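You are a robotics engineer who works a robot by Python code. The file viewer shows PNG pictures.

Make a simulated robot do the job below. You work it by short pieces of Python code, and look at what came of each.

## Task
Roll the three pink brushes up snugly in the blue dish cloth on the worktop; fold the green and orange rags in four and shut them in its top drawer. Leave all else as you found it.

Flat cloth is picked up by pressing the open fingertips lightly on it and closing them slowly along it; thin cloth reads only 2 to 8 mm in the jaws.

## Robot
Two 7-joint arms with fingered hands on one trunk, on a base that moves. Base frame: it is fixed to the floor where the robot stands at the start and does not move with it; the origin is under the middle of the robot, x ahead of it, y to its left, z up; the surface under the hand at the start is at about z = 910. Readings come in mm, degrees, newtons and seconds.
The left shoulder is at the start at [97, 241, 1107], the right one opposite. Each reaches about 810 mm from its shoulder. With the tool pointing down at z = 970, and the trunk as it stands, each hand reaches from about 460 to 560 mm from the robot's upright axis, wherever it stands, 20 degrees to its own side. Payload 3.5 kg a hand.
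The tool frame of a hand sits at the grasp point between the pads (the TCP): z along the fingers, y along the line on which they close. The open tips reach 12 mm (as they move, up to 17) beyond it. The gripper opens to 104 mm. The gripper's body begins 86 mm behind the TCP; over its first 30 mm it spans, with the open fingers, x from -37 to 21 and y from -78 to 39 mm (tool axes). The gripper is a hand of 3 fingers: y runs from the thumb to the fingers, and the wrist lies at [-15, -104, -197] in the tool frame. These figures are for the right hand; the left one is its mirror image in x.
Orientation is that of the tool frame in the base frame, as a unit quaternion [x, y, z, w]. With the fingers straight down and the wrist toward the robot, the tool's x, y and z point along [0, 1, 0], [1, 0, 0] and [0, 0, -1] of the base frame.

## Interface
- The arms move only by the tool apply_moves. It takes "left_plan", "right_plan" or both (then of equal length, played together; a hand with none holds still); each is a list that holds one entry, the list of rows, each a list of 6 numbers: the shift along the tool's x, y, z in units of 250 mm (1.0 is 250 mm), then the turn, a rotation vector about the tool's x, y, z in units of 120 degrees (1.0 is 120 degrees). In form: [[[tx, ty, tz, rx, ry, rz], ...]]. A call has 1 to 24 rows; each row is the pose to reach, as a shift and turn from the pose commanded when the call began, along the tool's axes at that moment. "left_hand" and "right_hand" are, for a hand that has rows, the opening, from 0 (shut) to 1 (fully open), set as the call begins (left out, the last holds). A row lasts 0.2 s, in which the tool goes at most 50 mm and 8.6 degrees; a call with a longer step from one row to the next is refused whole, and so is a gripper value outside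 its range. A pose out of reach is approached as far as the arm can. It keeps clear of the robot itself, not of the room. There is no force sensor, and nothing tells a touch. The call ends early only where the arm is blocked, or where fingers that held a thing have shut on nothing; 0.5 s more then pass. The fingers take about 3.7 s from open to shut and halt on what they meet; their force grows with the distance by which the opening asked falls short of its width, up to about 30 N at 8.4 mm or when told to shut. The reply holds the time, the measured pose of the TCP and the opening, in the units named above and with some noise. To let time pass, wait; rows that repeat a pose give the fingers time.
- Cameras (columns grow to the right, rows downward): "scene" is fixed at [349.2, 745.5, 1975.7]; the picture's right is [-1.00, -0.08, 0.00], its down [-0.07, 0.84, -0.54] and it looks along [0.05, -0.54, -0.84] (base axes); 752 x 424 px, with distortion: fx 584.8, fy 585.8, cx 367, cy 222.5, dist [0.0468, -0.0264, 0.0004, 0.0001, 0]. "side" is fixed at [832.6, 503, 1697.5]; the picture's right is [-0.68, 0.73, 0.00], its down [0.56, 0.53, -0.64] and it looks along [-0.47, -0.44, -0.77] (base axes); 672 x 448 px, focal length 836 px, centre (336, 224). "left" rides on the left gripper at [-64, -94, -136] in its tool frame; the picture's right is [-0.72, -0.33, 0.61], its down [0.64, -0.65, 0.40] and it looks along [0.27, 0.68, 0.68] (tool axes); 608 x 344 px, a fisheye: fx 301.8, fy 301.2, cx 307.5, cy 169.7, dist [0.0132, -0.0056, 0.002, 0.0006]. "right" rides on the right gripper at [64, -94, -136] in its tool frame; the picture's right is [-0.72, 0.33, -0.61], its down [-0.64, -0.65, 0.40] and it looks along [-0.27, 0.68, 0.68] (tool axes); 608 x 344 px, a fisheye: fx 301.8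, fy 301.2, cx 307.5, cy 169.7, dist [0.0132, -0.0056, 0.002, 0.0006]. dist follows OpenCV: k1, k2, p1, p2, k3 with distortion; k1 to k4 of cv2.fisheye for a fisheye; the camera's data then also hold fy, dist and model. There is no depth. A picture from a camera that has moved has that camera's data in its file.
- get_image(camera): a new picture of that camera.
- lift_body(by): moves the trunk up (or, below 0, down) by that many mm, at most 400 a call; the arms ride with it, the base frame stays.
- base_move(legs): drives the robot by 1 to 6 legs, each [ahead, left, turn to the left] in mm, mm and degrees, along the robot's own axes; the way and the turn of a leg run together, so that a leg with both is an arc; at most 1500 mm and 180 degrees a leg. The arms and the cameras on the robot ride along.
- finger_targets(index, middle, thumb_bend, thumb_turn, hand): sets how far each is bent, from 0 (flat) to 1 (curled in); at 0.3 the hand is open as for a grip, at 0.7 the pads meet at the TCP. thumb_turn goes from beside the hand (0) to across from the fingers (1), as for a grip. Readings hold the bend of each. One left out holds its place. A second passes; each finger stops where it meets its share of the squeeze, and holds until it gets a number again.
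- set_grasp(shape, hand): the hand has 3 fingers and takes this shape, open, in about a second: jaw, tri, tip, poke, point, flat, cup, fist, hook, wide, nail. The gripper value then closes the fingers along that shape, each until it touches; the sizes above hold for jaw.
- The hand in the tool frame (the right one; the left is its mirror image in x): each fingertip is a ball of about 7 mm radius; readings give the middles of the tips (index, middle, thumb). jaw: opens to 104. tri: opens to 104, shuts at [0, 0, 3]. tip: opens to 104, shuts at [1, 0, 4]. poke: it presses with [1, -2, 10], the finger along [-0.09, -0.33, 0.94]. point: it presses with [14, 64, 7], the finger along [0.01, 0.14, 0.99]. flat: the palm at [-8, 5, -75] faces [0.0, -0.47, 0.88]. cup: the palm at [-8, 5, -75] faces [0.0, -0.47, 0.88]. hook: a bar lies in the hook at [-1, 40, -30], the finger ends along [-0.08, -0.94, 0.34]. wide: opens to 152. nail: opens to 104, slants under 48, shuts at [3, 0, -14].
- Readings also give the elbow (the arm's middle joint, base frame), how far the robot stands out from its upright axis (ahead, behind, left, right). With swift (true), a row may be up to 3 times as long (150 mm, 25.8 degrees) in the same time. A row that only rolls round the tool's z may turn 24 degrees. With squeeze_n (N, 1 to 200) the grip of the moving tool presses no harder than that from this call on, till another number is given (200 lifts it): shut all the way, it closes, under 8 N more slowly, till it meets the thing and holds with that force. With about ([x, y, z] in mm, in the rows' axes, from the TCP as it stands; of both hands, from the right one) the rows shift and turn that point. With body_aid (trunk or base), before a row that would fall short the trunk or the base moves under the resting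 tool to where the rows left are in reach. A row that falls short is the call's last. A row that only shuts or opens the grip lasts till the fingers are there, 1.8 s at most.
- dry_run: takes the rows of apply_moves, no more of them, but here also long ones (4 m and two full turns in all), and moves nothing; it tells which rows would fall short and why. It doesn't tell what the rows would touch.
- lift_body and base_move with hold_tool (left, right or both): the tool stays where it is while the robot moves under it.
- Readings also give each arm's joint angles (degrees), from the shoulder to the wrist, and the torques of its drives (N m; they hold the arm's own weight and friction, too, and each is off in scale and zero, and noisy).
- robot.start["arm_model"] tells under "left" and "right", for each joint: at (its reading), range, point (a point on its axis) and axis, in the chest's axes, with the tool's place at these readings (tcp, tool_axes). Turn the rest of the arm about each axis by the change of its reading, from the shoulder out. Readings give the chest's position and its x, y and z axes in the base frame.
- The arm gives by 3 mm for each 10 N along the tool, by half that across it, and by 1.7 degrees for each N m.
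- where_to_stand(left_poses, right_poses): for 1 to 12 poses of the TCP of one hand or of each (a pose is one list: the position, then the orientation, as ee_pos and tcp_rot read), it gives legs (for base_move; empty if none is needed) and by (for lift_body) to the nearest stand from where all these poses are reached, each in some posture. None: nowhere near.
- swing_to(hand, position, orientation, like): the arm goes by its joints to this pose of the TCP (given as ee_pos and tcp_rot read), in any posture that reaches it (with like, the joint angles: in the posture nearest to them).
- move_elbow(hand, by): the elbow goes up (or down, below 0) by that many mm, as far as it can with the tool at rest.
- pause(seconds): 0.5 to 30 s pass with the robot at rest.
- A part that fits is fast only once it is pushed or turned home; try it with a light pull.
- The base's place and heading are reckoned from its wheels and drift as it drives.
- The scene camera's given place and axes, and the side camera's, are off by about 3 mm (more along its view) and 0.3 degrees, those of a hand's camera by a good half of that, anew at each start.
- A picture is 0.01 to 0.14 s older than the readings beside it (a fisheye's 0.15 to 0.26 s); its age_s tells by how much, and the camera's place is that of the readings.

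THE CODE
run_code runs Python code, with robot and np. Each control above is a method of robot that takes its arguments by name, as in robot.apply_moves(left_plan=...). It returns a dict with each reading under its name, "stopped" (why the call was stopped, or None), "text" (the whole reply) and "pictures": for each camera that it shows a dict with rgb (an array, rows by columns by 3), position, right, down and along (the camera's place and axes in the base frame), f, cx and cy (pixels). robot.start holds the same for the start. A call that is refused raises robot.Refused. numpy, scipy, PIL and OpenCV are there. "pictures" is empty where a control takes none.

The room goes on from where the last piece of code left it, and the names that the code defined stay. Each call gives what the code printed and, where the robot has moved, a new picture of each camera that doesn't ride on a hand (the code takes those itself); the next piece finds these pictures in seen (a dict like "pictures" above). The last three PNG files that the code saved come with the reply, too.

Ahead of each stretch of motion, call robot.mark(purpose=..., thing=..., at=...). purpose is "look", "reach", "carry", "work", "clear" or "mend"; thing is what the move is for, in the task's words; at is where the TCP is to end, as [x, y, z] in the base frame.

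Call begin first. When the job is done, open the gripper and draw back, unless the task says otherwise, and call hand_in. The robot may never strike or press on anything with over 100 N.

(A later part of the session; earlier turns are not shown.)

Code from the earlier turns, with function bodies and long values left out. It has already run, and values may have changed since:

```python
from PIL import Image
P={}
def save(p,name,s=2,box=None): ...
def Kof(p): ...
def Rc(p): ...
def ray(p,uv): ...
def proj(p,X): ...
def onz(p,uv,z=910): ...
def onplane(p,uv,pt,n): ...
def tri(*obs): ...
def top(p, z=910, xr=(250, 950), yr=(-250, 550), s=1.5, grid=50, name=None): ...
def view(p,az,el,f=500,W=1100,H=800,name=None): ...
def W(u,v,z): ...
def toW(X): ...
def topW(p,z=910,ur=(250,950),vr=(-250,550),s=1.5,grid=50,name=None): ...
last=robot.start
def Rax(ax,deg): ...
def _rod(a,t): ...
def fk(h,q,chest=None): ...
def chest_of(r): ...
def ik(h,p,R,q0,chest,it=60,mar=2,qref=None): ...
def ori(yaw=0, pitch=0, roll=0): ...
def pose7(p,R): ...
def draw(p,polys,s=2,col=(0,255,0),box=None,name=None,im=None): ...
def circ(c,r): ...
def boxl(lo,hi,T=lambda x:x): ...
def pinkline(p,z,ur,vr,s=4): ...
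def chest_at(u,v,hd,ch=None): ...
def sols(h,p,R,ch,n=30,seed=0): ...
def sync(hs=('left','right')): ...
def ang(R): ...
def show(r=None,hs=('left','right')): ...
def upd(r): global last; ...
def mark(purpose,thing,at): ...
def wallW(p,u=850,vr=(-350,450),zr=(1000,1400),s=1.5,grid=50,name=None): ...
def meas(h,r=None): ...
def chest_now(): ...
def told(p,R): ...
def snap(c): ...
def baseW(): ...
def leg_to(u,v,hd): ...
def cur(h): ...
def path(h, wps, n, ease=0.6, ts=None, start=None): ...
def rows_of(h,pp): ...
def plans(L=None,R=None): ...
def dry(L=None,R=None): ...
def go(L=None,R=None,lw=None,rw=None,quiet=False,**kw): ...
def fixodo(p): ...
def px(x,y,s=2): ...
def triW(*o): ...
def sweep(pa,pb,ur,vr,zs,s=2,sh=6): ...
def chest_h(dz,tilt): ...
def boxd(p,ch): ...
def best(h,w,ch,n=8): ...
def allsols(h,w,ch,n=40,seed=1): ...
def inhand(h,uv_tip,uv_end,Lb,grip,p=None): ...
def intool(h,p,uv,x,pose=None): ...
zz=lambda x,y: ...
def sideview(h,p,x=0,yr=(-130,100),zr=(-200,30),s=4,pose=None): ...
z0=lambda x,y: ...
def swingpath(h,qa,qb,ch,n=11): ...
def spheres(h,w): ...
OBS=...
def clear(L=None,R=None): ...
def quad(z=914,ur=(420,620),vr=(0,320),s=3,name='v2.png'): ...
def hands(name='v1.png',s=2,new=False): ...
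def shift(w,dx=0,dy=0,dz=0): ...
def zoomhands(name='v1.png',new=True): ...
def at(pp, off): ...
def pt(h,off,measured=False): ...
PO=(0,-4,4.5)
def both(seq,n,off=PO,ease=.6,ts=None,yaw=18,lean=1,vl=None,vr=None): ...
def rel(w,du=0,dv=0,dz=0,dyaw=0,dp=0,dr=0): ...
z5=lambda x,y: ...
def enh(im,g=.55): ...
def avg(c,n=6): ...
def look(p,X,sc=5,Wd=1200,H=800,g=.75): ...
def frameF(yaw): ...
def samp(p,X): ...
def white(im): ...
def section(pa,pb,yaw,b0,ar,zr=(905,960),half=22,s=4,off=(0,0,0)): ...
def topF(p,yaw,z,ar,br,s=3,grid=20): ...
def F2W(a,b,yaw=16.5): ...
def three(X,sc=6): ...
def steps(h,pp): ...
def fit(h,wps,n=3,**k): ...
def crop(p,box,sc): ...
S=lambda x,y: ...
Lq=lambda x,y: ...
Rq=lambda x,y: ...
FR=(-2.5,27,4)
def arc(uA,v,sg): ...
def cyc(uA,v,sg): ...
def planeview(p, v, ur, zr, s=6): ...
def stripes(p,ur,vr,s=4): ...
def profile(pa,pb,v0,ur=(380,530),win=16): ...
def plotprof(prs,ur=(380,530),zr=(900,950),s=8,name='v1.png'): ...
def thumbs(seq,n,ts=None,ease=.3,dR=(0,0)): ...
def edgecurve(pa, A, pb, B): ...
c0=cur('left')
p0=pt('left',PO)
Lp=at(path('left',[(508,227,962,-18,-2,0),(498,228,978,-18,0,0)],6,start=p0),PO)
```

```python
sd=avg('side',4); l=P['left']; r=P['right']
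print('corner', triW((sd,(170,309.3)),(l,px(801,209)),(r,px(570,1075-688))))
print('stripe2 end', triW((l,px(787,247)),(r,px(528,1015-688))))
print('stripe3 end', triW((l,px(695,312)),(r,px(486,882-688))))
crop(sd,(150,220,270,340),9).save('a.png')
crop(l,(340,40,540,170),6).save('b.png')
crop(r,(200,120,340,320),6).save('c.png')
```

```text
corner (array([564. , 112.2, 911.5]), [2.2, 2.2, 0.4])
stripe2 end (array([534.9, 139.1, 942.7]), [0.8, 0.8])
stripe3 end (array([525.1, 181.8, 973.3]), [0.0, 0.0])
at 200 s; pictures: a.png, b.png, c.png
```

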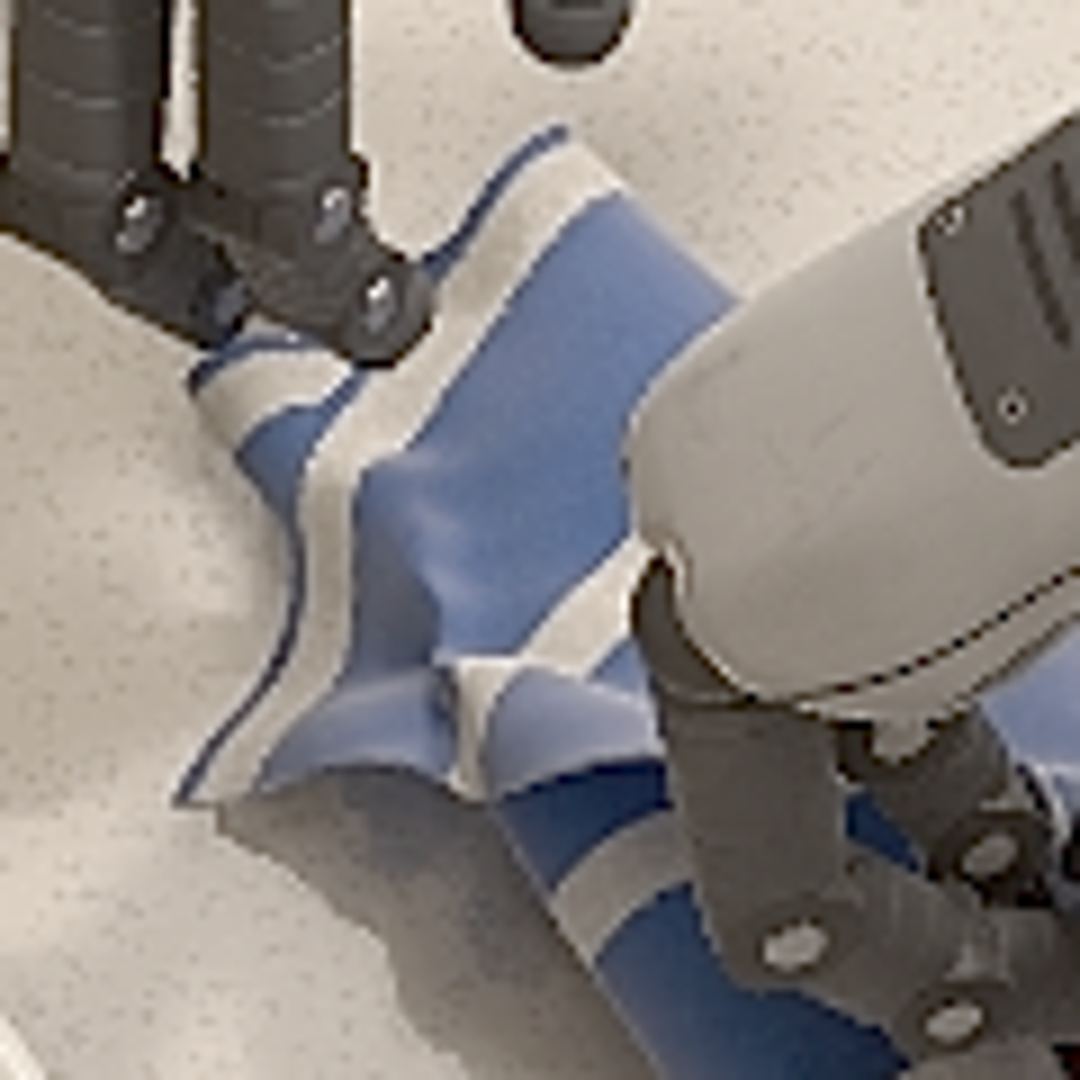

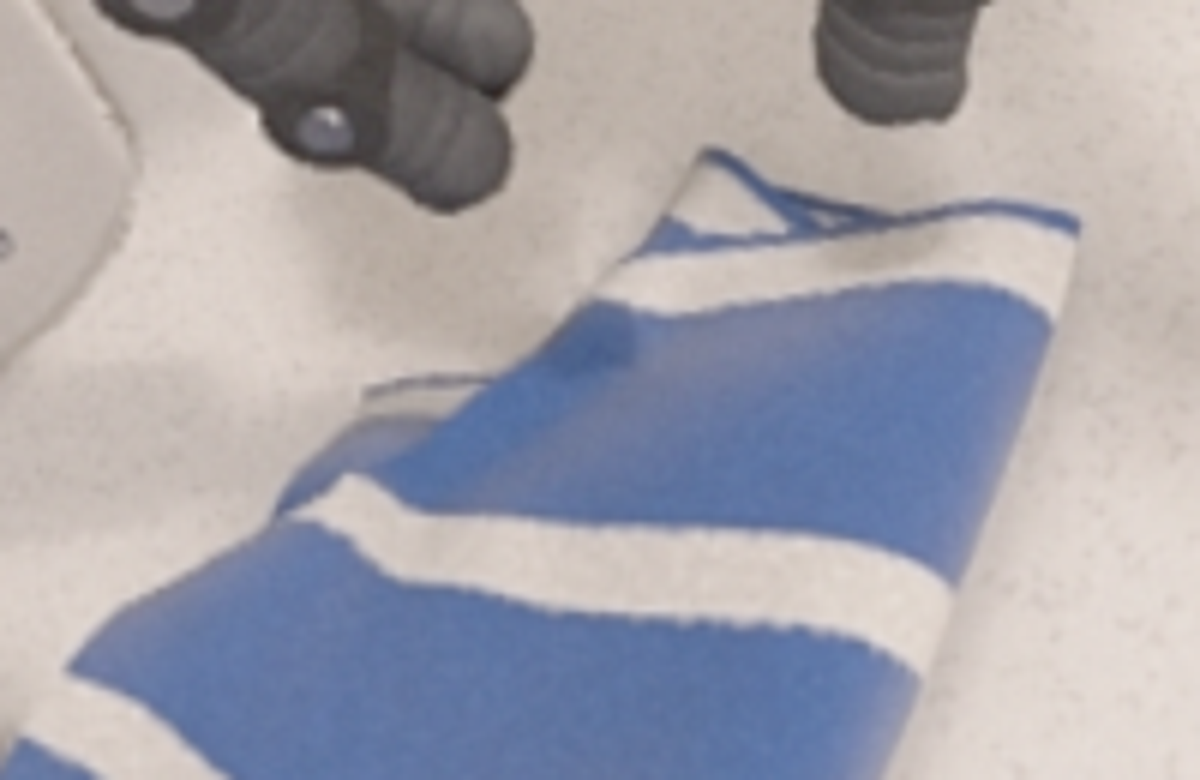

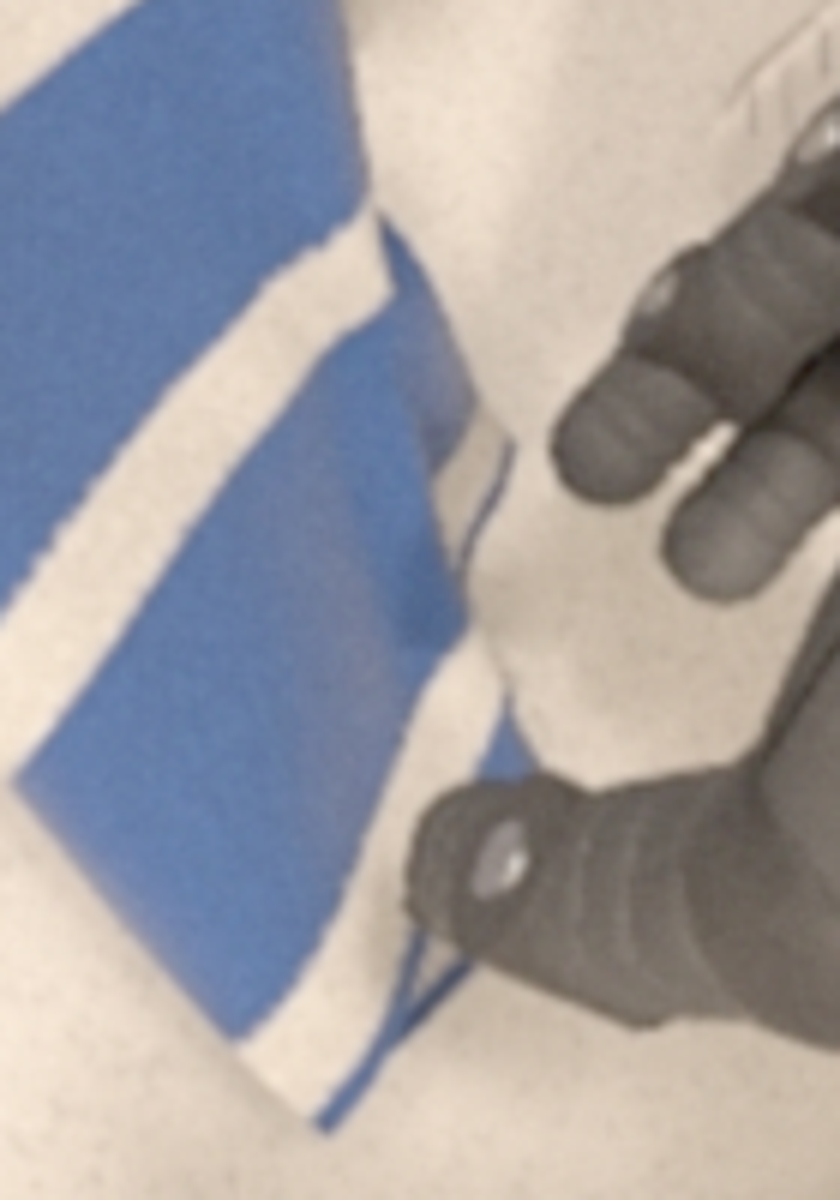

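```python
def curve3(pa,A,pb,B,n=60):
    B=np.array(B,float); d=np.r_[0,np.cumsum(np.linalg.norm(np.diff(B,axis=0),axis=1))]
    t=np.linspace(0,d[-1],n); Bs=np.c_[np.interp(t,d,B[:,0]),np.interp(t,d,B[:,1])]
    out=[]
    for a in A:
        res=[triW((pa,a),(pb,b)) for b in Bs]
        e=[max(x[1]) for x in res]; k=int(np.argmin(e)); out.append(res[k][0]); print(np.round(a,1),res[k][0],res[k][1],k)
    return np.array(out)
fs=lambda x,y:(150+x/9-0.5,220+y/9-0.5); fl=lambda x,y:(340+x/6-0.5,40+y/6-0.5); fr=lambda x,y:(200+x/6-0.5,120+y/6-0.5)
print('free edge')
E=curve3(sd,[fs(175,803),fs(255,797),fs(300,775),fs(360,763),fs(420,775),fs(455,790)],r,[fr(515,445),fr(478,395),fr(440,310),fr(405,245),fr(378,208)])
print('side edge')
E2=curve3(sd,[fs(175,803),fs(270,660),fs(295,560),fs(300,470),fs(350,390),fs(440,255),fs(555,130)],l,[fl(365,392),fl(440,375),fl(500,378),fl(560,330),fl(620,258),fl(800,232),fl(900,215),fl(990,203),fl(1078,218)])
print('loop right end',triW((sd,fs(187,382)),(l,fl(710,150))))
print('stripe2 kink',triW((sd,fs(440,660)),(l,fl(350,475)),(r,fr(395,290))))
print('loop at stripe3 (z 918)',toW(onz(sd,fs(575,935),918)), 'loop left end',toW(onz(sd,(130+403/3,150+762/3),917)))
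print('inner edge left end',toW(onz(sd,(130+490/3,150+718/3),918)),'brush tip',toW(onz(sd,(130+487/3,150+660/3),918)), 'front fold left',toW(onz(sd,(130+612/3,150+655/3),920)))
```

```text
free edge
[168.9 308.7] [564.4 113.8 911.7] [0.1, 0.1] 3
[177.8 308.1] [557.6 124.2 919.7] [0.0, 0.0] 19
[182.8 305.6] [553.  128.8 926.1] [0.1, 0.1] 27
[189.5 304.3] [547.8 136.7 933.5] [0.0, 0.0] 41
[196.2 305.6] [543.8 145.7 938.2] [0.1, 0.1] 57
[200.1 307.3] [542.3 148.1 937.9] [1.8, 1.8] 59
side edge
[168.9 308.7] [564.3 111.3 910.5] [1.3, 1.3] 0
[179.5 292.8] [546.7 109.4 922.9] [0.0, 0.0] 5
[182.3 281.7] [535.7  95.7 919.5] [0.3, 0.3] 15
[182.8 271.7] [529.5  87.3 924.8] [0.1, 0.1] 21
[188.4 262.8] [520.3  86.1 933.5] [0.0, 0.0] 25
[198.4 247.8] [499.6  72.7 931.8] [0.0, 0.0] 39
[211.2 233.9] [480.6  72.2 943. ] [0.0, 0.0] 48
loop right end (array([531.5,  56. , 914.6]), [2.1, 2.1])
stripe2 kink (array([534.1, 134.9, 942.4]), [0.3, 1.1, 1.0])
loop at stripe3 (z 918) [535.6 163.9 918. ] loop left end [543.5 278.8 917. ]
inner edge left end [510.2 283.  918. ] brush tip [498.2 263.5 918. ] front fold left [462.1 288.8 920. ]
at 200 s; pictures: none, as the robot has not moved
```

```python
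p0=pt('left',PO)
Lp=at(path('left',[(512,231,1000,-22,0,0)],6,start=p0),PO)
Rp=path('right',[(535,100,982,28,-4,0)],6)
clear(Lp,Rp)
mark('work','blue dish cloth',W(*Lp[-1][:3]))
go(L=Lp,R=Rp)
hands('h.png',new=True)
sd=avg('side',4); l=P['left']; r=P['right']
crop(sd,(130,200,330,400),6).save('b.png')
```

```text
clear {'r-cup': (31, 5, 8), 'hands': (47, 0, (0, 0))}
t 201.5 stopped: None base [-65.4, 186.4, -11.3] chest [12.8, 168.2, 1112.5] [0.9572, -0.1941, -0.2145]
  left W [ 515.6  229.6 1004.6] ypr [-22.1   0.1   0.1] err [-0.1  0.1  0.1] w 0.0 q [106.0, 27.7, -77.5, 90.5, 68.8, -76.2, 42.1] elb [ 283.5  520.3 1132. ]
     tips [[-2.0, 3.8, 4.3], [10.6, 0.8, 3.8], [0.7, -7.7, 4.0]] bend [0.68, 0.71, 0.7, 1.0] tq [14.43, -1.54, 6.18, 0.18, -0.4, 0.42, -0.03]
  right W [534.8  99.9 982.2] ypr [27.9 -4.  -0.1] err [-0.2 -0.1  0.2] w 32.1 q [111.8, 21.5, -89.7, 77.2, -98.2, 66.5, -150.0] elb [ 284.1 -160.6 1156. ]
     tips [[6.4, 24.6, 4.7], [-10.7, 24.5, 4.0], [-1.3, -25.1, 3.3]] bend [0.56, 0.57, 0.58, 1.0] tq [15.88, 0.92, 5.98, 0.58, -0.2, -0.54, 0.12]
at 201 s; pictures: scene, side, h.png, b.png
```

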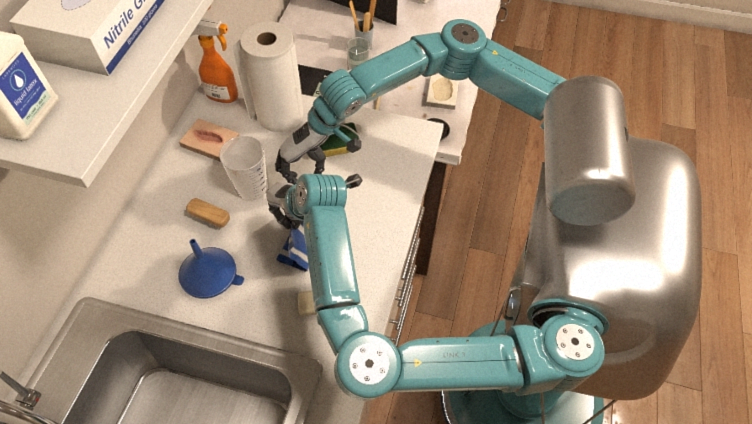

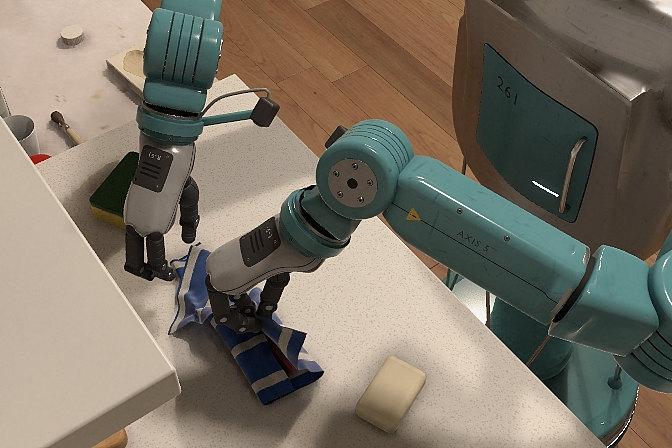

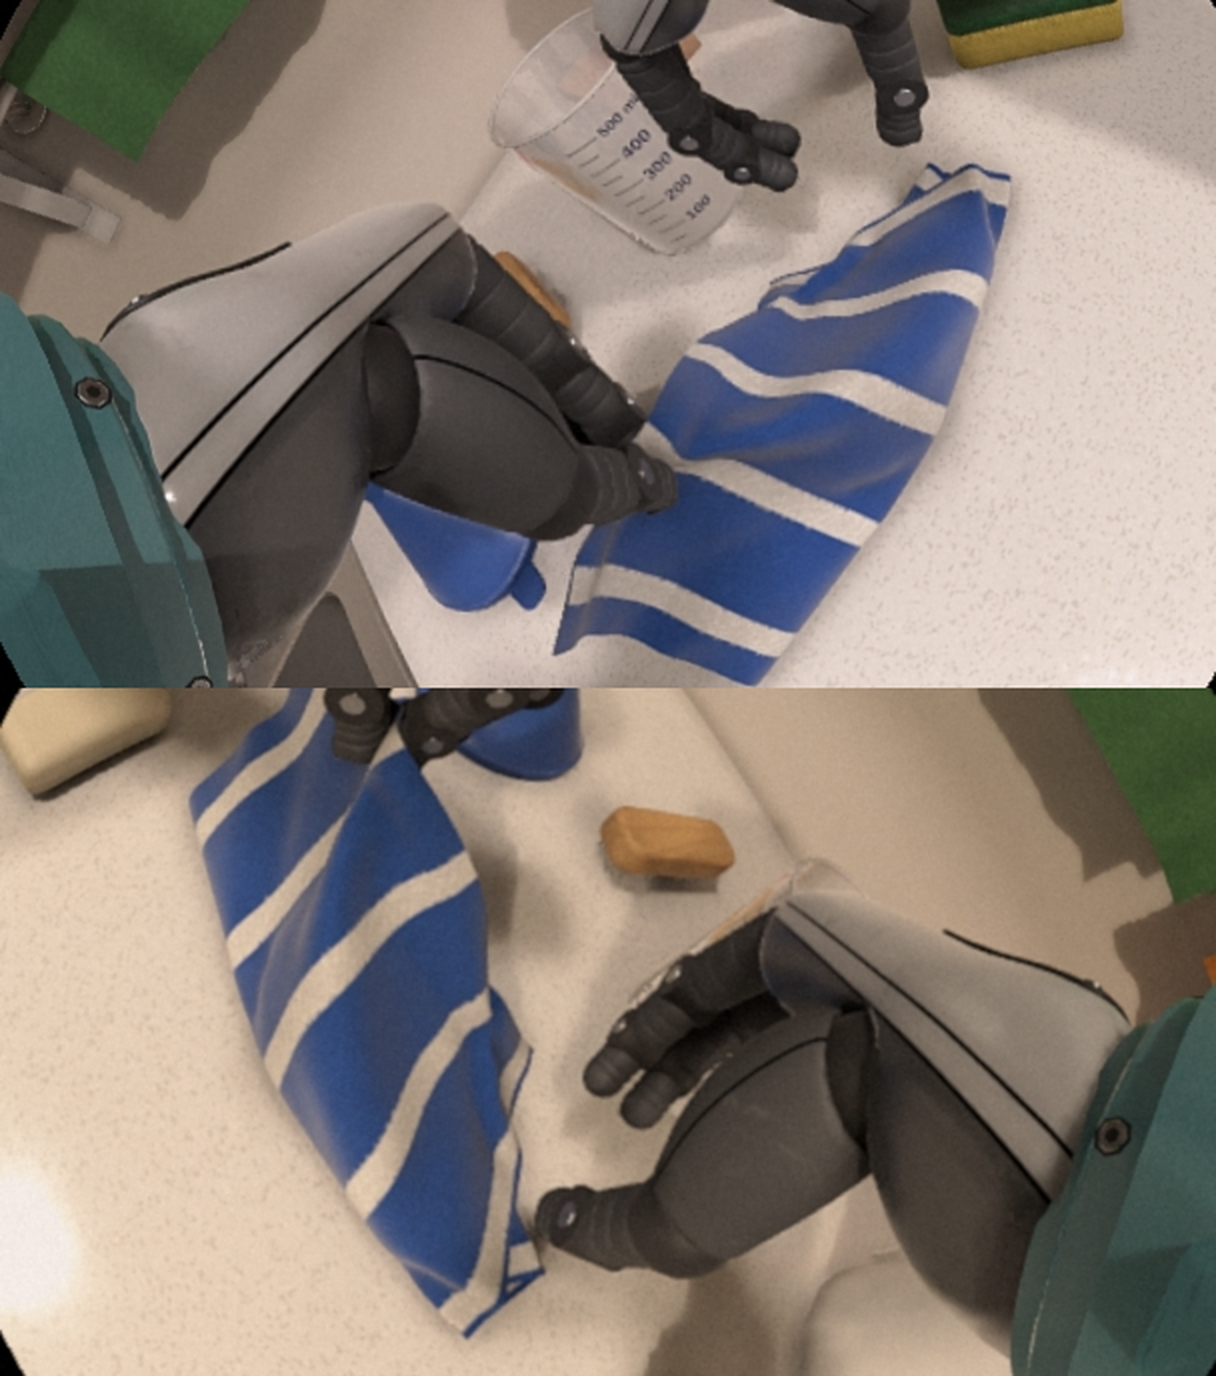

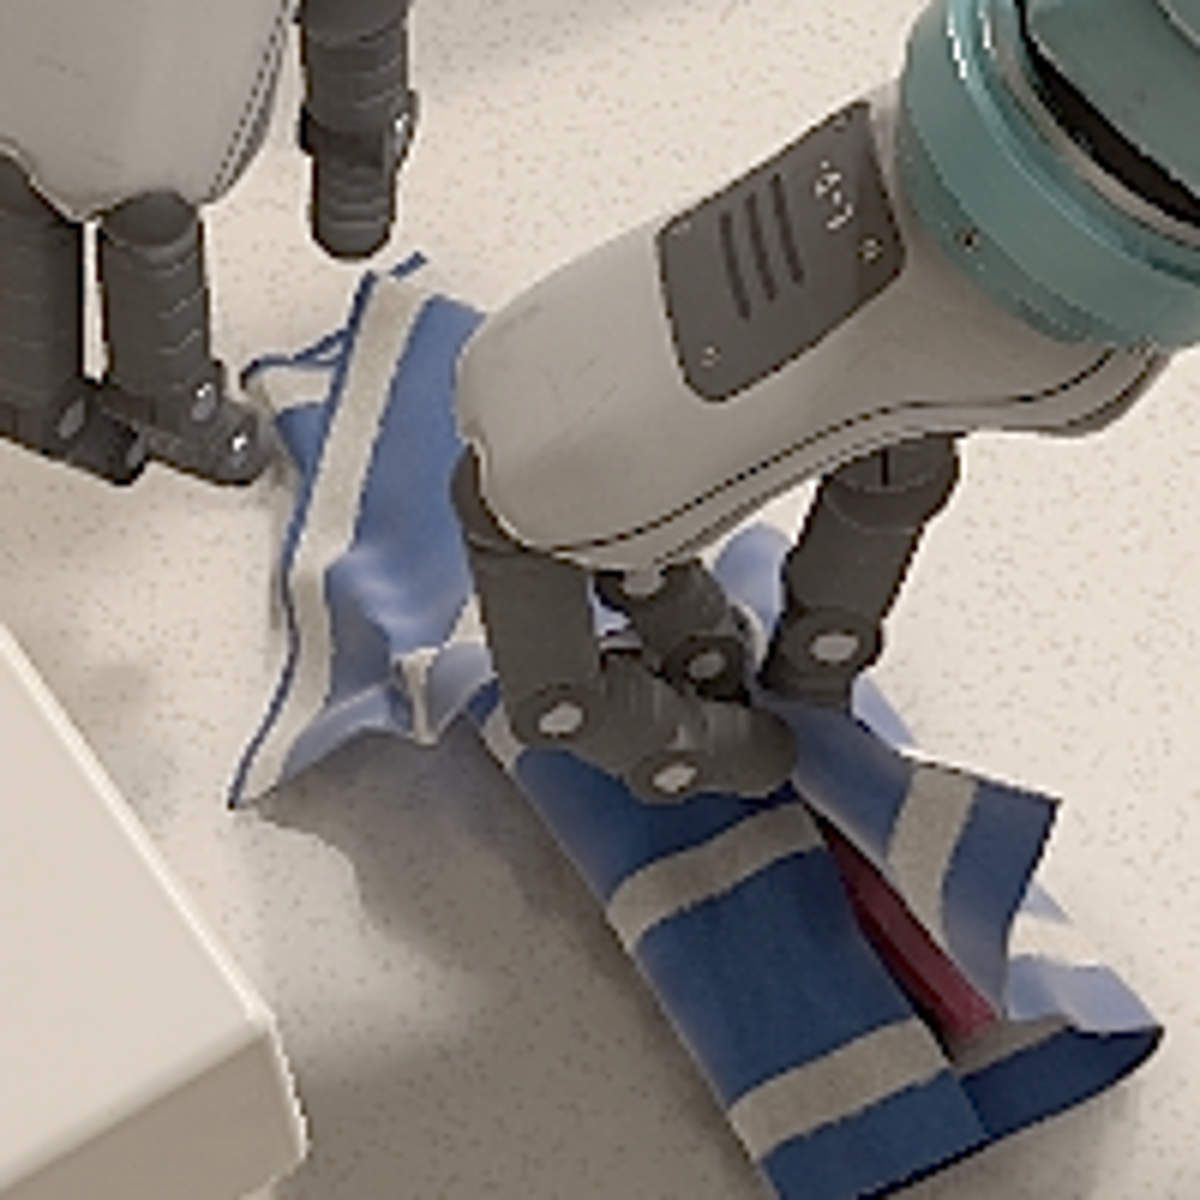

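```python
crop(sd,(150,230,250,350),9).save('a.png')
crop(l,(340,60,540,200),6).save('b.png')
crop(r,(180,120,320,330),6).save('c.png')
```

```text
at 201 s; pictures: a.png, b.png, c.png
```

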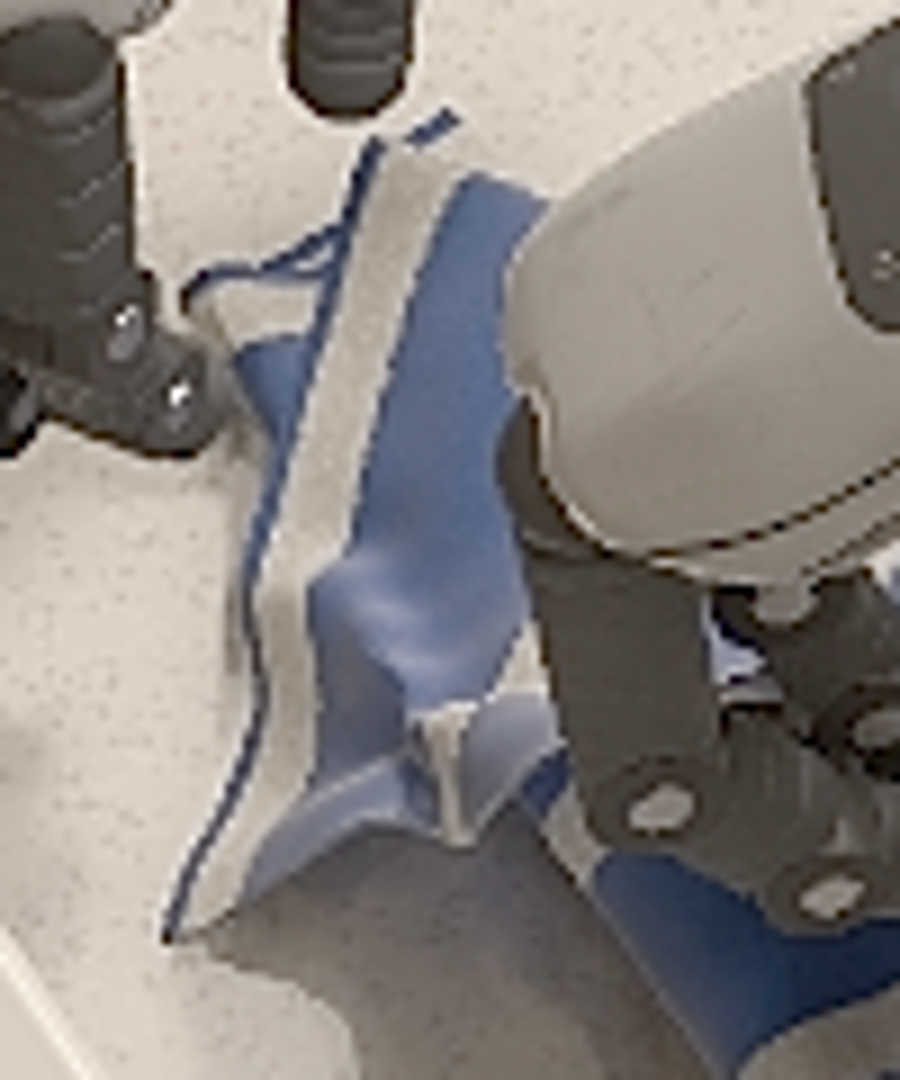

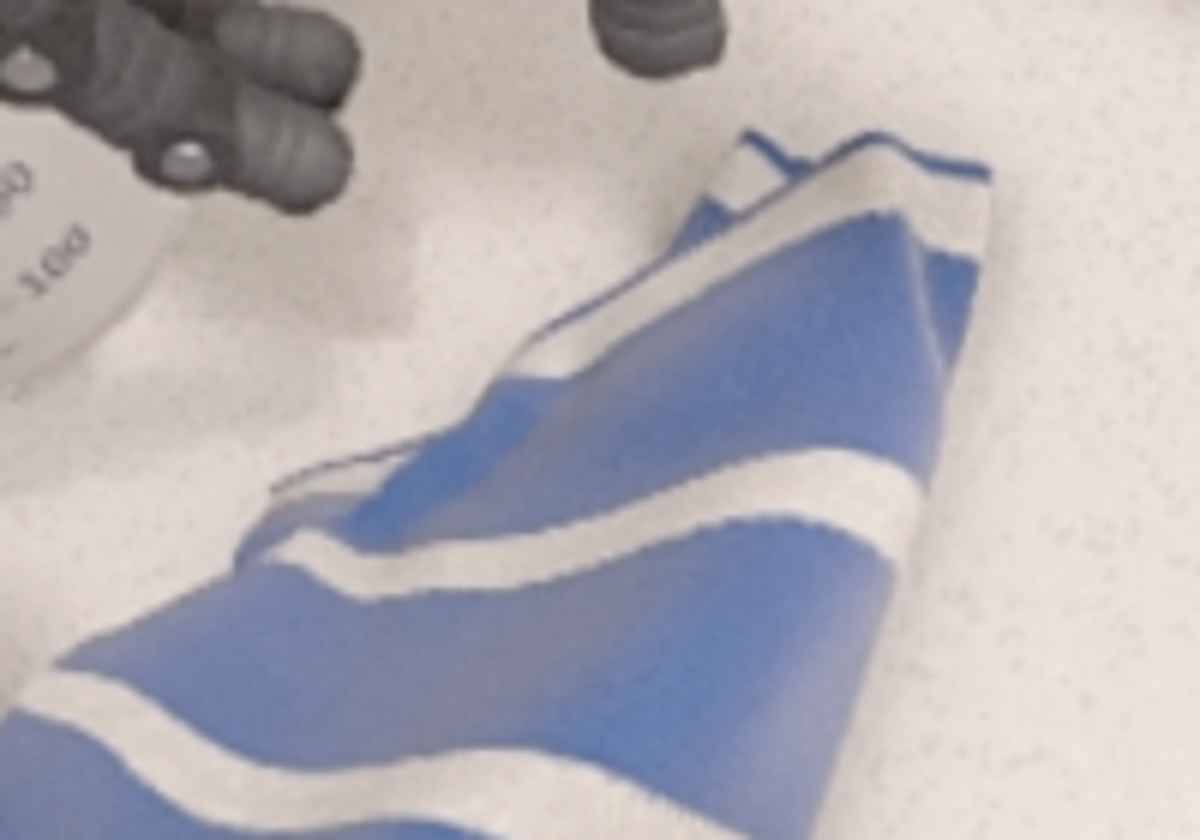

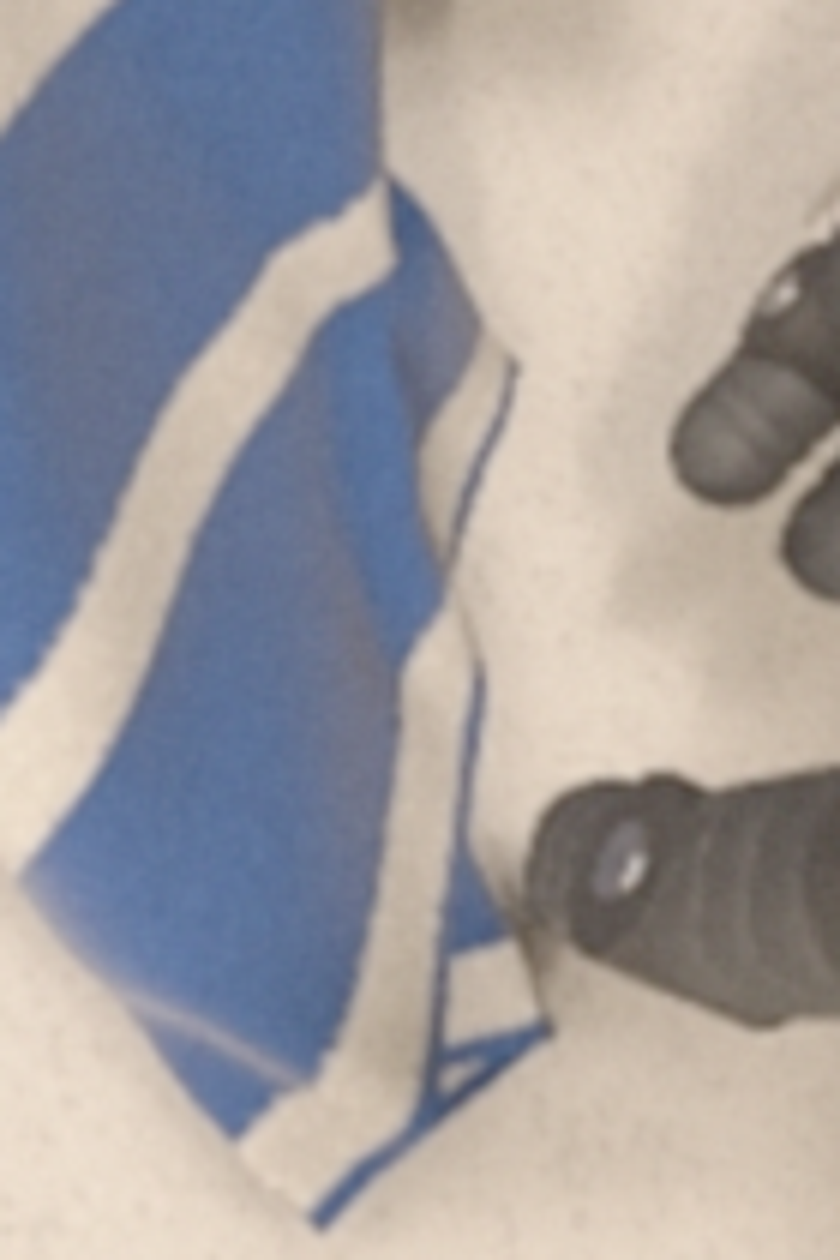

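```python
fs=lambda x,y:(150+x/9-0.5,230+y/9-0.5); fl=lambda x,y:(340+x/6-0.5,60+y/6-0.5); fr=lambda x,y:(180+x/6-0.5,120+y/6-0.5)
print('free edge')
E=curve3(sd,[fs(168,940),fs(240,900),fs(300,862),fs(360,827),fs(420,835),fs(460,845)],r,[fr(517,365),fr(483,325),fr(450,260),fr(420,210),fr(388,178)])
print('side edge')
E2=curve3(sd,[fs(168,940),fs(205,840),fs(255,730),fs(248,640),fs(250,560),fs(290,440),fs(330,280),fs(375,140)],r,[fr(517,365),fr(500,430),fr(460,520),fr(448,590),fr(483,670),fr(470,800),fr(450,950),fr(430,1100),fr(320,1225)])
print('stripe2 kink',triW((sd,fs(415,712)),(l,fl(305,530)),(r,fr(395,262))))
print('ridge kink',triW((sd,fs(335,570)),(r,fr(415,650))))
print('loop right end',triW((sd,fs(183,300)),(l,fl(745,130)),(r,fr(552,1030))))
print('front fold right end',triW((sd,fs(455,115)),(l,fl(990,172)),(r,fr(320,1225))))
print('stripe3 end', triW((l,px(690,350)),(r,px(474,865-688))))
```

```text
free edge
[168.2 333.9] [581.3 142.3 911.5] [0.1, 0.1] 3
[176.2 329.5] [573.1 148.4 920.8] [0.1, 0.1] 17
[182.8 325.3] [566.5 154.2 930.3] [0.0, 0.0] 31
[189.5 321.4] [560.  159.5 938.7] [0.0, 0.0] 45
[196.2 322.3] [555.6 165.6 940.9] [0.6, 0.6] 59
[200.6 323.4] [553.9 167.2 940.4] [3.0, 3.0] 59
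side edge
[168.2 333.9] [577.2 126.2 887.2] [0.5, 0.5] 10
[172.3 322.8] [568.7 125.4 901.3] [0.2, 0.2] 10
[177.8 310.6] [558.9 124.9 916.9] [0.4, 0.4] 10
[177.1 300.6] [552.3 112.2 915.4] [0.3, 0.3] 17
[177.3 291.7] [547.7 106.4 922.3] [0.2, 0.2] 20
[181.7 278.4] [537.2 100.6 933.1] [0.0, 0.0] 24
[186.2 260.6] [521.3  83.5 935.6] [0.0, 0.0] 36
[191.2 245.1] [507.5  72.8 943. ] [0.0, 0.0] 45
stripe2 kink (array([547.6, 153.2, 945.1]), [0.3, 1.3, 1.2])
ridge kink (array([540.1, 112. , 920.9]), [0.8, 0.8])
loop right end (array([532.9,  59. , 916.8]), [1.6, 2.5, 1.3])
front fold right end (array([490.7,  57.4, 921.5]), [1.2, 1.7, 1.4])
stripe3 end (array([540.4, 193.3, 983.6]), [1.3, 1.3])
at 201 s; pictures: none, as the robot has not moved
```

```python
print(last["right joints allow a turn about the tool's z of"])
F32=(-2,24.5,4.3); T32=(-1.3,-25,3.3)
pl=pt('left',PO)
for yaw,th in [(47,(549,132)),(55,(550,128))]:
    tgt=at([(th[0],th[1],928.5,yaw,-9,0)],T32)[0]
    print('tcp',tgt,'fingers',shift(tgt,*F32))
    Rp=path('right',[rel(tgt,0,-3,28,-4),tgt],8)
    for dl in [(0,0,0),(0,8,-8)]:
        Lp=at(path('left',[rel(pl,0,0,0,*dl)+np.array([0,0,0.01,0,0,0])],8,start=pl),PO)
        clear(Lp,Rp)
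    print(dry(Lp,Rp))
```

```text
[90.0, -10.0]
tcp [565.2 151.3 927.8  47.   -9.    0. ] fingers [582.7 167.2 919.8  47.   -9.    0. ]
clear {'r-cup': (21, 6, 5), 'hands': (18, 5, (8, 5))}
clear {'r-cup': (21, 6, 5), 'hands': (23, 7, (9, 5))}
DRY: right hand would fall short: row 5, 6, 7, 8 (row 5: joint 7 at its end (1 is at the shoulder); short by 13.0 mm and 4.0 degrees; another posture of the arm reaches the last pose; with body_aid the robot looks for a place from which the rows are in reach)
left fingertips at the last pose, as now bent (base frame): [[556.0, 132.0, 1002.0], [560.0, 144.0, 1000.0], [547.0, 140.0, 1000.0]]
right fingertips at the last pose, as now bent (base frame): [[602.0, 67.0, 920.0], [612.0, 54.0, 920.0], [567.0, 34.0, 929.0]]
{'stopped': None, 'text': 'right hand would fall short: row 5, 6, 7, 8 (row 5: joint 7 at its end (1 is at the shoulder); short by 13.0 mm and 4.0 degrees; another posture of the arm reaches the last pose; with body_aid the robot looks for a place from which the rows are in reach)\nleft fingertips at the last pose, as now bent (base frame): [[556.0, 132.0, 1002.0], [560.0, 144.0, 1000.0], [547.0, 140.0, 1000.0]]\nright fingertips at the last pose, as now bent (base frame): [[602.0, 67.0, 920.0], [612.0, 54.0, 920.0], [567.0, 34.0, 929.0]]', 'right hand would fall short': 'row 5, 6, 7, 8 (row 5: joint 7 at its end (1 is at the shoulder); short by 13.0 mm and 4.0 degrees; another posture of the arm reaches the last pose; with body_aid the robot looks for a place from which the rows are in reach)', 'left fingertips at the last pose, as now bent (base frame)': [[556.0, 132.0, 1002.0], [560.0, 144.0, 1000.0], [547.0, 140.0, 1000.0]], 'right fingertips at the last pose, as now bent (base frame)': [[602.0, 67.0, 920.0], [612.0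, 54.0, 920.0], [567.0, 34.0, 929.0]], 'pictures': {}}
tcp [563.4 149.4 927.8  55.   -9.    0. ] fingers [578.5 167.5 919.8  55.   -9.    0. ]
clear {'r-cup': (25, 1, 8), 'hands': (14, 7, (9, 5))}
clear {'r-cup': (25, 1, 8), 'hands': (19, 7, (9, 5))}
DRY: right hand would fall short: row 4, 5, 6, 7, 8 (row 4: joint 7 at its end (1 is at the shoulder); short by 9.0 mm and 4.0 degrees; another posture of the arm reaches the last pose; with body_aid the robot looks for a place from which the rows are in reach)
left fingertips at the last pose, as now bent (base frame): [[556.0, 132.0, 1002.0], [560.0, 144.0, 1000.0], [547.0, 140.0, 1000.0]]
right fingertips at the last pose, as now bent (base frame): [[598.0, 68.0, 920.0], [609.0, 56.0, 920.0], [567.0, 30.0, 929.0]]
{'stopped': None, 'text': 'right hand would fall short: row 4, 5, 6, 7, 8 (row 4: joint 7 at its end (1 is at the shoulder); short by 9.0 mm and 4.0 degrees; another posture of the arm reaches the last pose; with body_aid the robot looks for a place from which the rows are in reach)\nleft fingertips at the last pose, as now bent (base frame): [[556.0, 132.0, 1002.0], [560.0, 144.0, 1000.0], [547.0, 140.0, 1000.0]]\nright fingertips at the last pose, as now bent (base frame): [[598.0, 68.0, 920.0], [609.0, 56.0, 920.0], [567.0, 30.0, 929.0]]', 'right hand would fall short': 'row 4, 5, 6, 7, 8 (row 4: joint 7 at its end (1 is at the shoulder); short by 9.0 mm and 4.0 degrees; another posture of the arm reaches the last pose; with body_aid the robot looks for a place from which the rows are in reach)', 'left fingertips at the last pose, as now bent (base frame)': [[556.0, 132.0, 1002.0], [560.0, 144.0, 1000.0], [547.0, 140.0, 1000.0]], 'right fingertips at the last pose, as now bent (base frame)': [[598.0, 68.0, 920.0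], [609.0, 56.0, 920.0], [567.0, 30.0, 929.0]], 'pictures': {}}
at 201 s; pictures: scene, side
```

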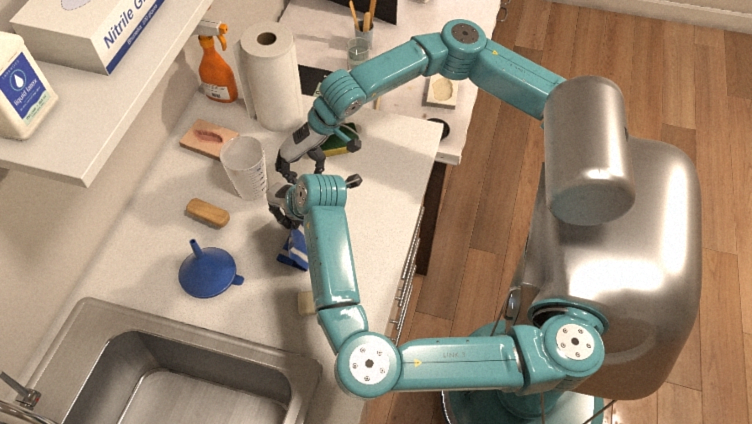

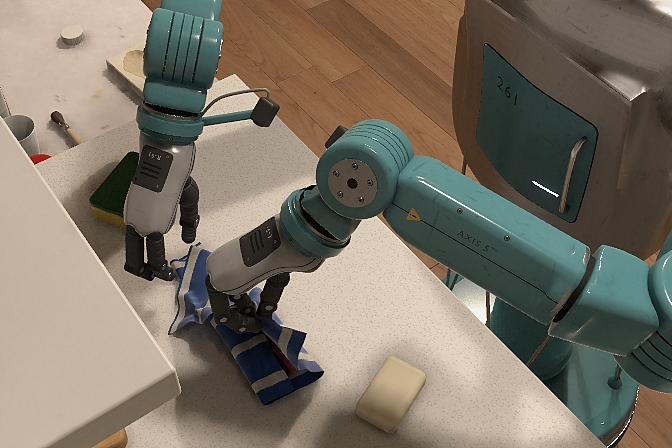

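```python
T39=(-1,-27.8,3.2)
for yaw in (30,26):
    tgt=at([(549,123,917,yaw,0,1)],T39)[0]; tgt[2]=920.3
    print('tcp',tgt,'fingers',shift(tgt,*FR))
    Rp=path('right',[rel(tgt,-4,-4,32),tgt],8)
    clear([cur('left')]*8,Rp)
    d_=robot.dry_run(right_plan=plans('right',Rp) if False else None) if False else None
    print(dry(None,Rp)['text'][:200])
```

```text
tcp [572.6 137.7 920.3  30.    0.    1. ] fingers [597.2 149.1 916.3  30.    0.    1. ]
clear {'r-cup': (8, 7, 5), 'hands': (43, 4, (8, 5))}
DRY: every row is in reach
right fingertips at the last pose, as now bent (base frame): [[613.0, 48.0, 916.0], [618.0, 32.0, 916.0], [568.0, 26.0, 917.0]]
every row is in reach
right fingertips at the last pose, as now bent (base frame): [[613.0, 48.0, 916.0], [618.0, 32.0, 916.0], [568.0, 26.0, 917.0]]
tcp [573.6 136.  920.3  26.    0.    1. ] fingers [598.9 145.7 916.3  26.    0.    1. ]
clear {'r-cup': (6, 7, 5), 'hands': (46, 4, (8, 5))}
DRY: every row is in reach
right fingertips at the last pose, as now bent (base frame): [[614.0, 45.0, 916.0], [619.0, 28.0, 916.0], [569.0, 26.0, 917.0]]
every row is in reach
right fingertips at the last pose, as now bent (base frame): [[614.0, 45.0, 916.0], [619.0, 28.0, 916.0], [569.0, 26.0, 917.0]]
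at 201 s; pictures: scene, side
```

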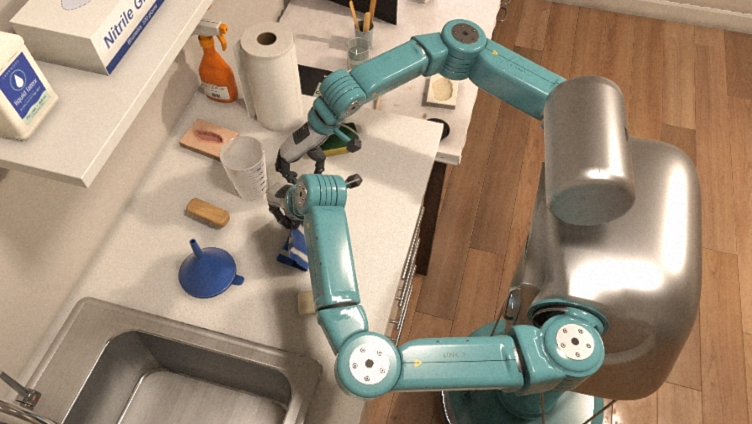

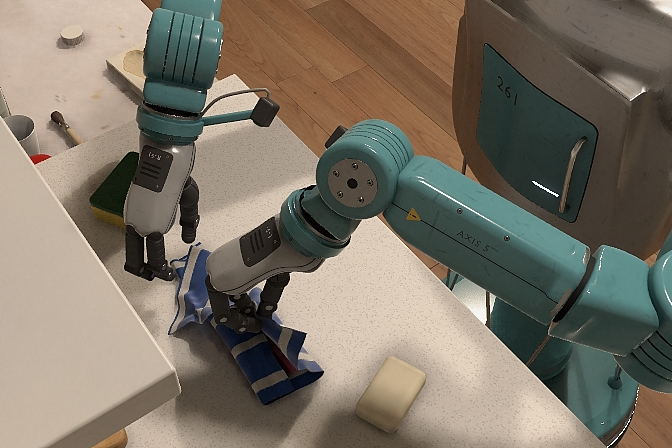

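```python
print(OBS)
w0=(0,0,0,0,0,0)
c_,r_=spheres('right',np.array(w0,float))[:2]
for i,(a,b) in enumerate(zip(c_,r_)): print(i,np.round(a),b)
for yaw in (34,37):
    tgt=at([(549,124,917,yaw,0,1)],T32)[0]; tgt[2]=920.3
    print('tcp',tgt,'fingers',shift(tgt,*F32))
    Rp=path('right',[rel(tgt,-4,-4,32),tgt],8)
    clear([cur('left')]*8,Rp)
    dry(None,Rp)
# cup outline check
im=Image.fromarray(l['rgb']).resize((1216,688),Image.BICUBIC); from PIL import ImageDraw
d=ImageDraw.Draw(im)
for z_,rr in [(1028,46),(912,36)]:
    for a in np.linspace(0,2*np.pi,40):
        q=np.ravel(proj(l,W(670+rr*np.cos(a),108+rr*np.sin(a),z_)))[:2]*2+0.5; d.ellipse([q[0]-1.5,q[1]-1.5,q[0]+1.5,q[1]+1.5],fill='red')
im.crop((450,0,950,320)).resize((1250,800)).save('a.png')
```

```text
[('cup', 670, 108, 47, 1029), ('paper', 678, -110, 60, 1140), ('spray', 835, -128, 0, 1146), ('funnel', 672, 339, 58, 925), ('funnel2', 670, 339, 30, 965), ('spout', 668, 340, 10, 1041), ('soap', 433, 342, 45, 937), ('sponge', 522, -62, 55, 940), ('nailbr', 735, 207, 50, 948)]
0 [-94.  64. 136.] 20
1 [-90.  35. 140.] 10
2 [-104.  -15.  197.] 55
3 [-70. -12. 152.] 45
4 [-35.  -8. 120.] 38
5 [ 15.  -8. 100.] 30
6 [-55.  -0.  85.] 22
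7 [-45.  -0.  50.] 15
8 [40. -3. 55.] 18
9 [35. -3. 20.] 18
10 [-25.   0.  10.] 11
11 [15. -3.  0.] 15
tcp [569.  139.  920.3  34.    0.    1. ] fingers [590.4 151.1 916.   34.    0.    1. ]
clear {'r-cup': (12, 7, 5), 'hands': (39, 4, (8, 5))}
DRY: every row is in reach
right fingertips at the last pose, as now bent (base frame): [[608.0, 51.0, 916.0], [615.0, 36.0, 916.0], [566.0, 26.0, 917.0]]
tcp [568.2 140.  920.3  37.    0.    1. ] fingers [588.9 153.2 916.   37.    0.    1. ]
clear {'r-cup': (13, 6, 5), 'hands': (37, 4, (8, 5))}
DRY: every row is in reach
right fingertips at the last pose, as now bent (base frame): [[607.0, 53.0, 916.0], [614.0, 38.0, 916.0], [566.0, 26.0, 917.0]]
at 201 s; pictures: scene, side, a.png
```

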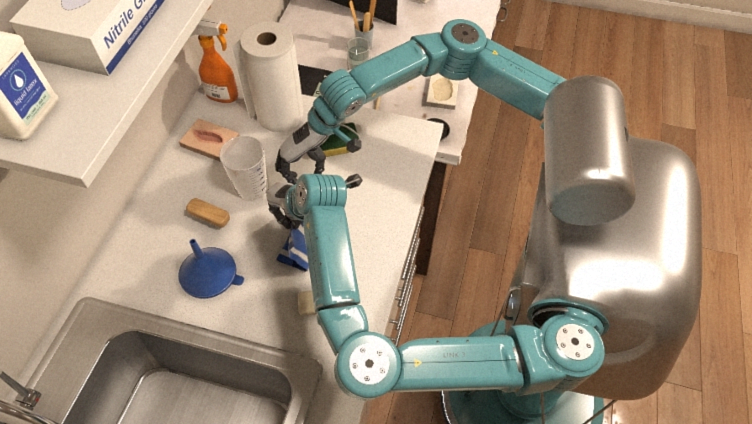

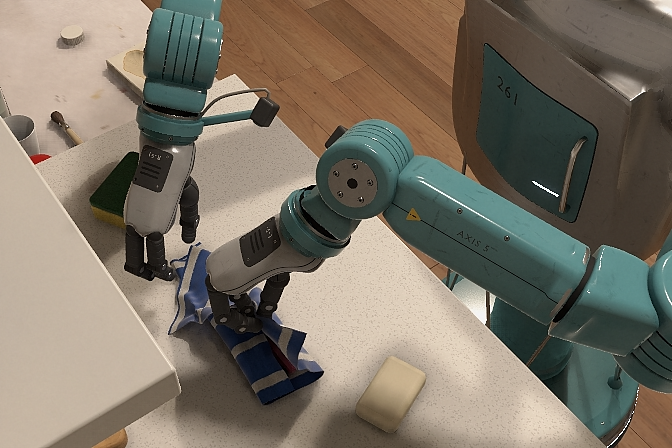

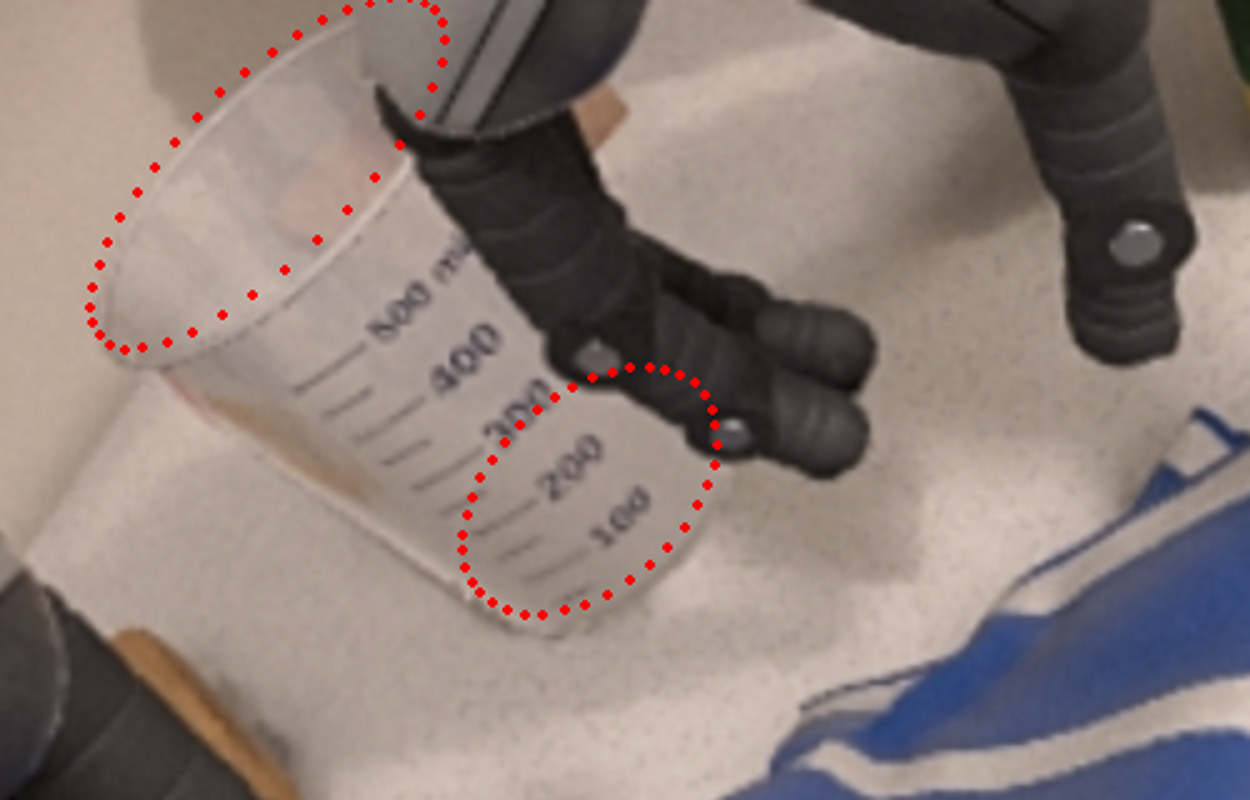

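```python
OBS[0]=('cup',667,110,47,1029)
tgt=at([(548.5,124.5,917,37,0,1)],T32)[0]; tgt[2]=920.3
Rp=path('right',[rel(tgt,-5,-5,36,-1),rel(tgt,0,0,10),tgt],9)
clear([cur('left')]*9,Rp)
mark('reach','blue dish cloth',W(*tgt[:3]))
go(R=Rp)
hands('h.png',new=True)
sd=avg('side',3); l=P['left']; r=P['right']
crop(sd,(100,220,300,400),6).save('b.png')
```

```text
clear {'r-cup': (10, 7, 5), 'hands': (36, 5, (8, 5))}
t 203.8 stopped: None base [-65.4, 186.4, -11.3] chest [12.4, 168.3, 1112.6] [0.9573, -0.1942, -0.2141]
  right W [567.8 140.5 922.2] ypr [36.7 -0.2  1.1] err [ 0.  -0.1  1.9] w 32.4 q [103.1, 14.3, -89.1, 64.7, -98.2, 55.3, -164.2] elb [ 296.4 -123.6 1113. ]
     tips [[6.4, 24.6, 4.7], [-10.7, 24.5, 4.0], [-1.3, -25.1, 3.3]] bend [0.57, 0.57, 0.58, 1.0] tq [14.43, -0.33, 4.7, 0.65, 0.13, -0.23, 0.03]
at 204 s; pictures: scene, side, h.png, b.png
```

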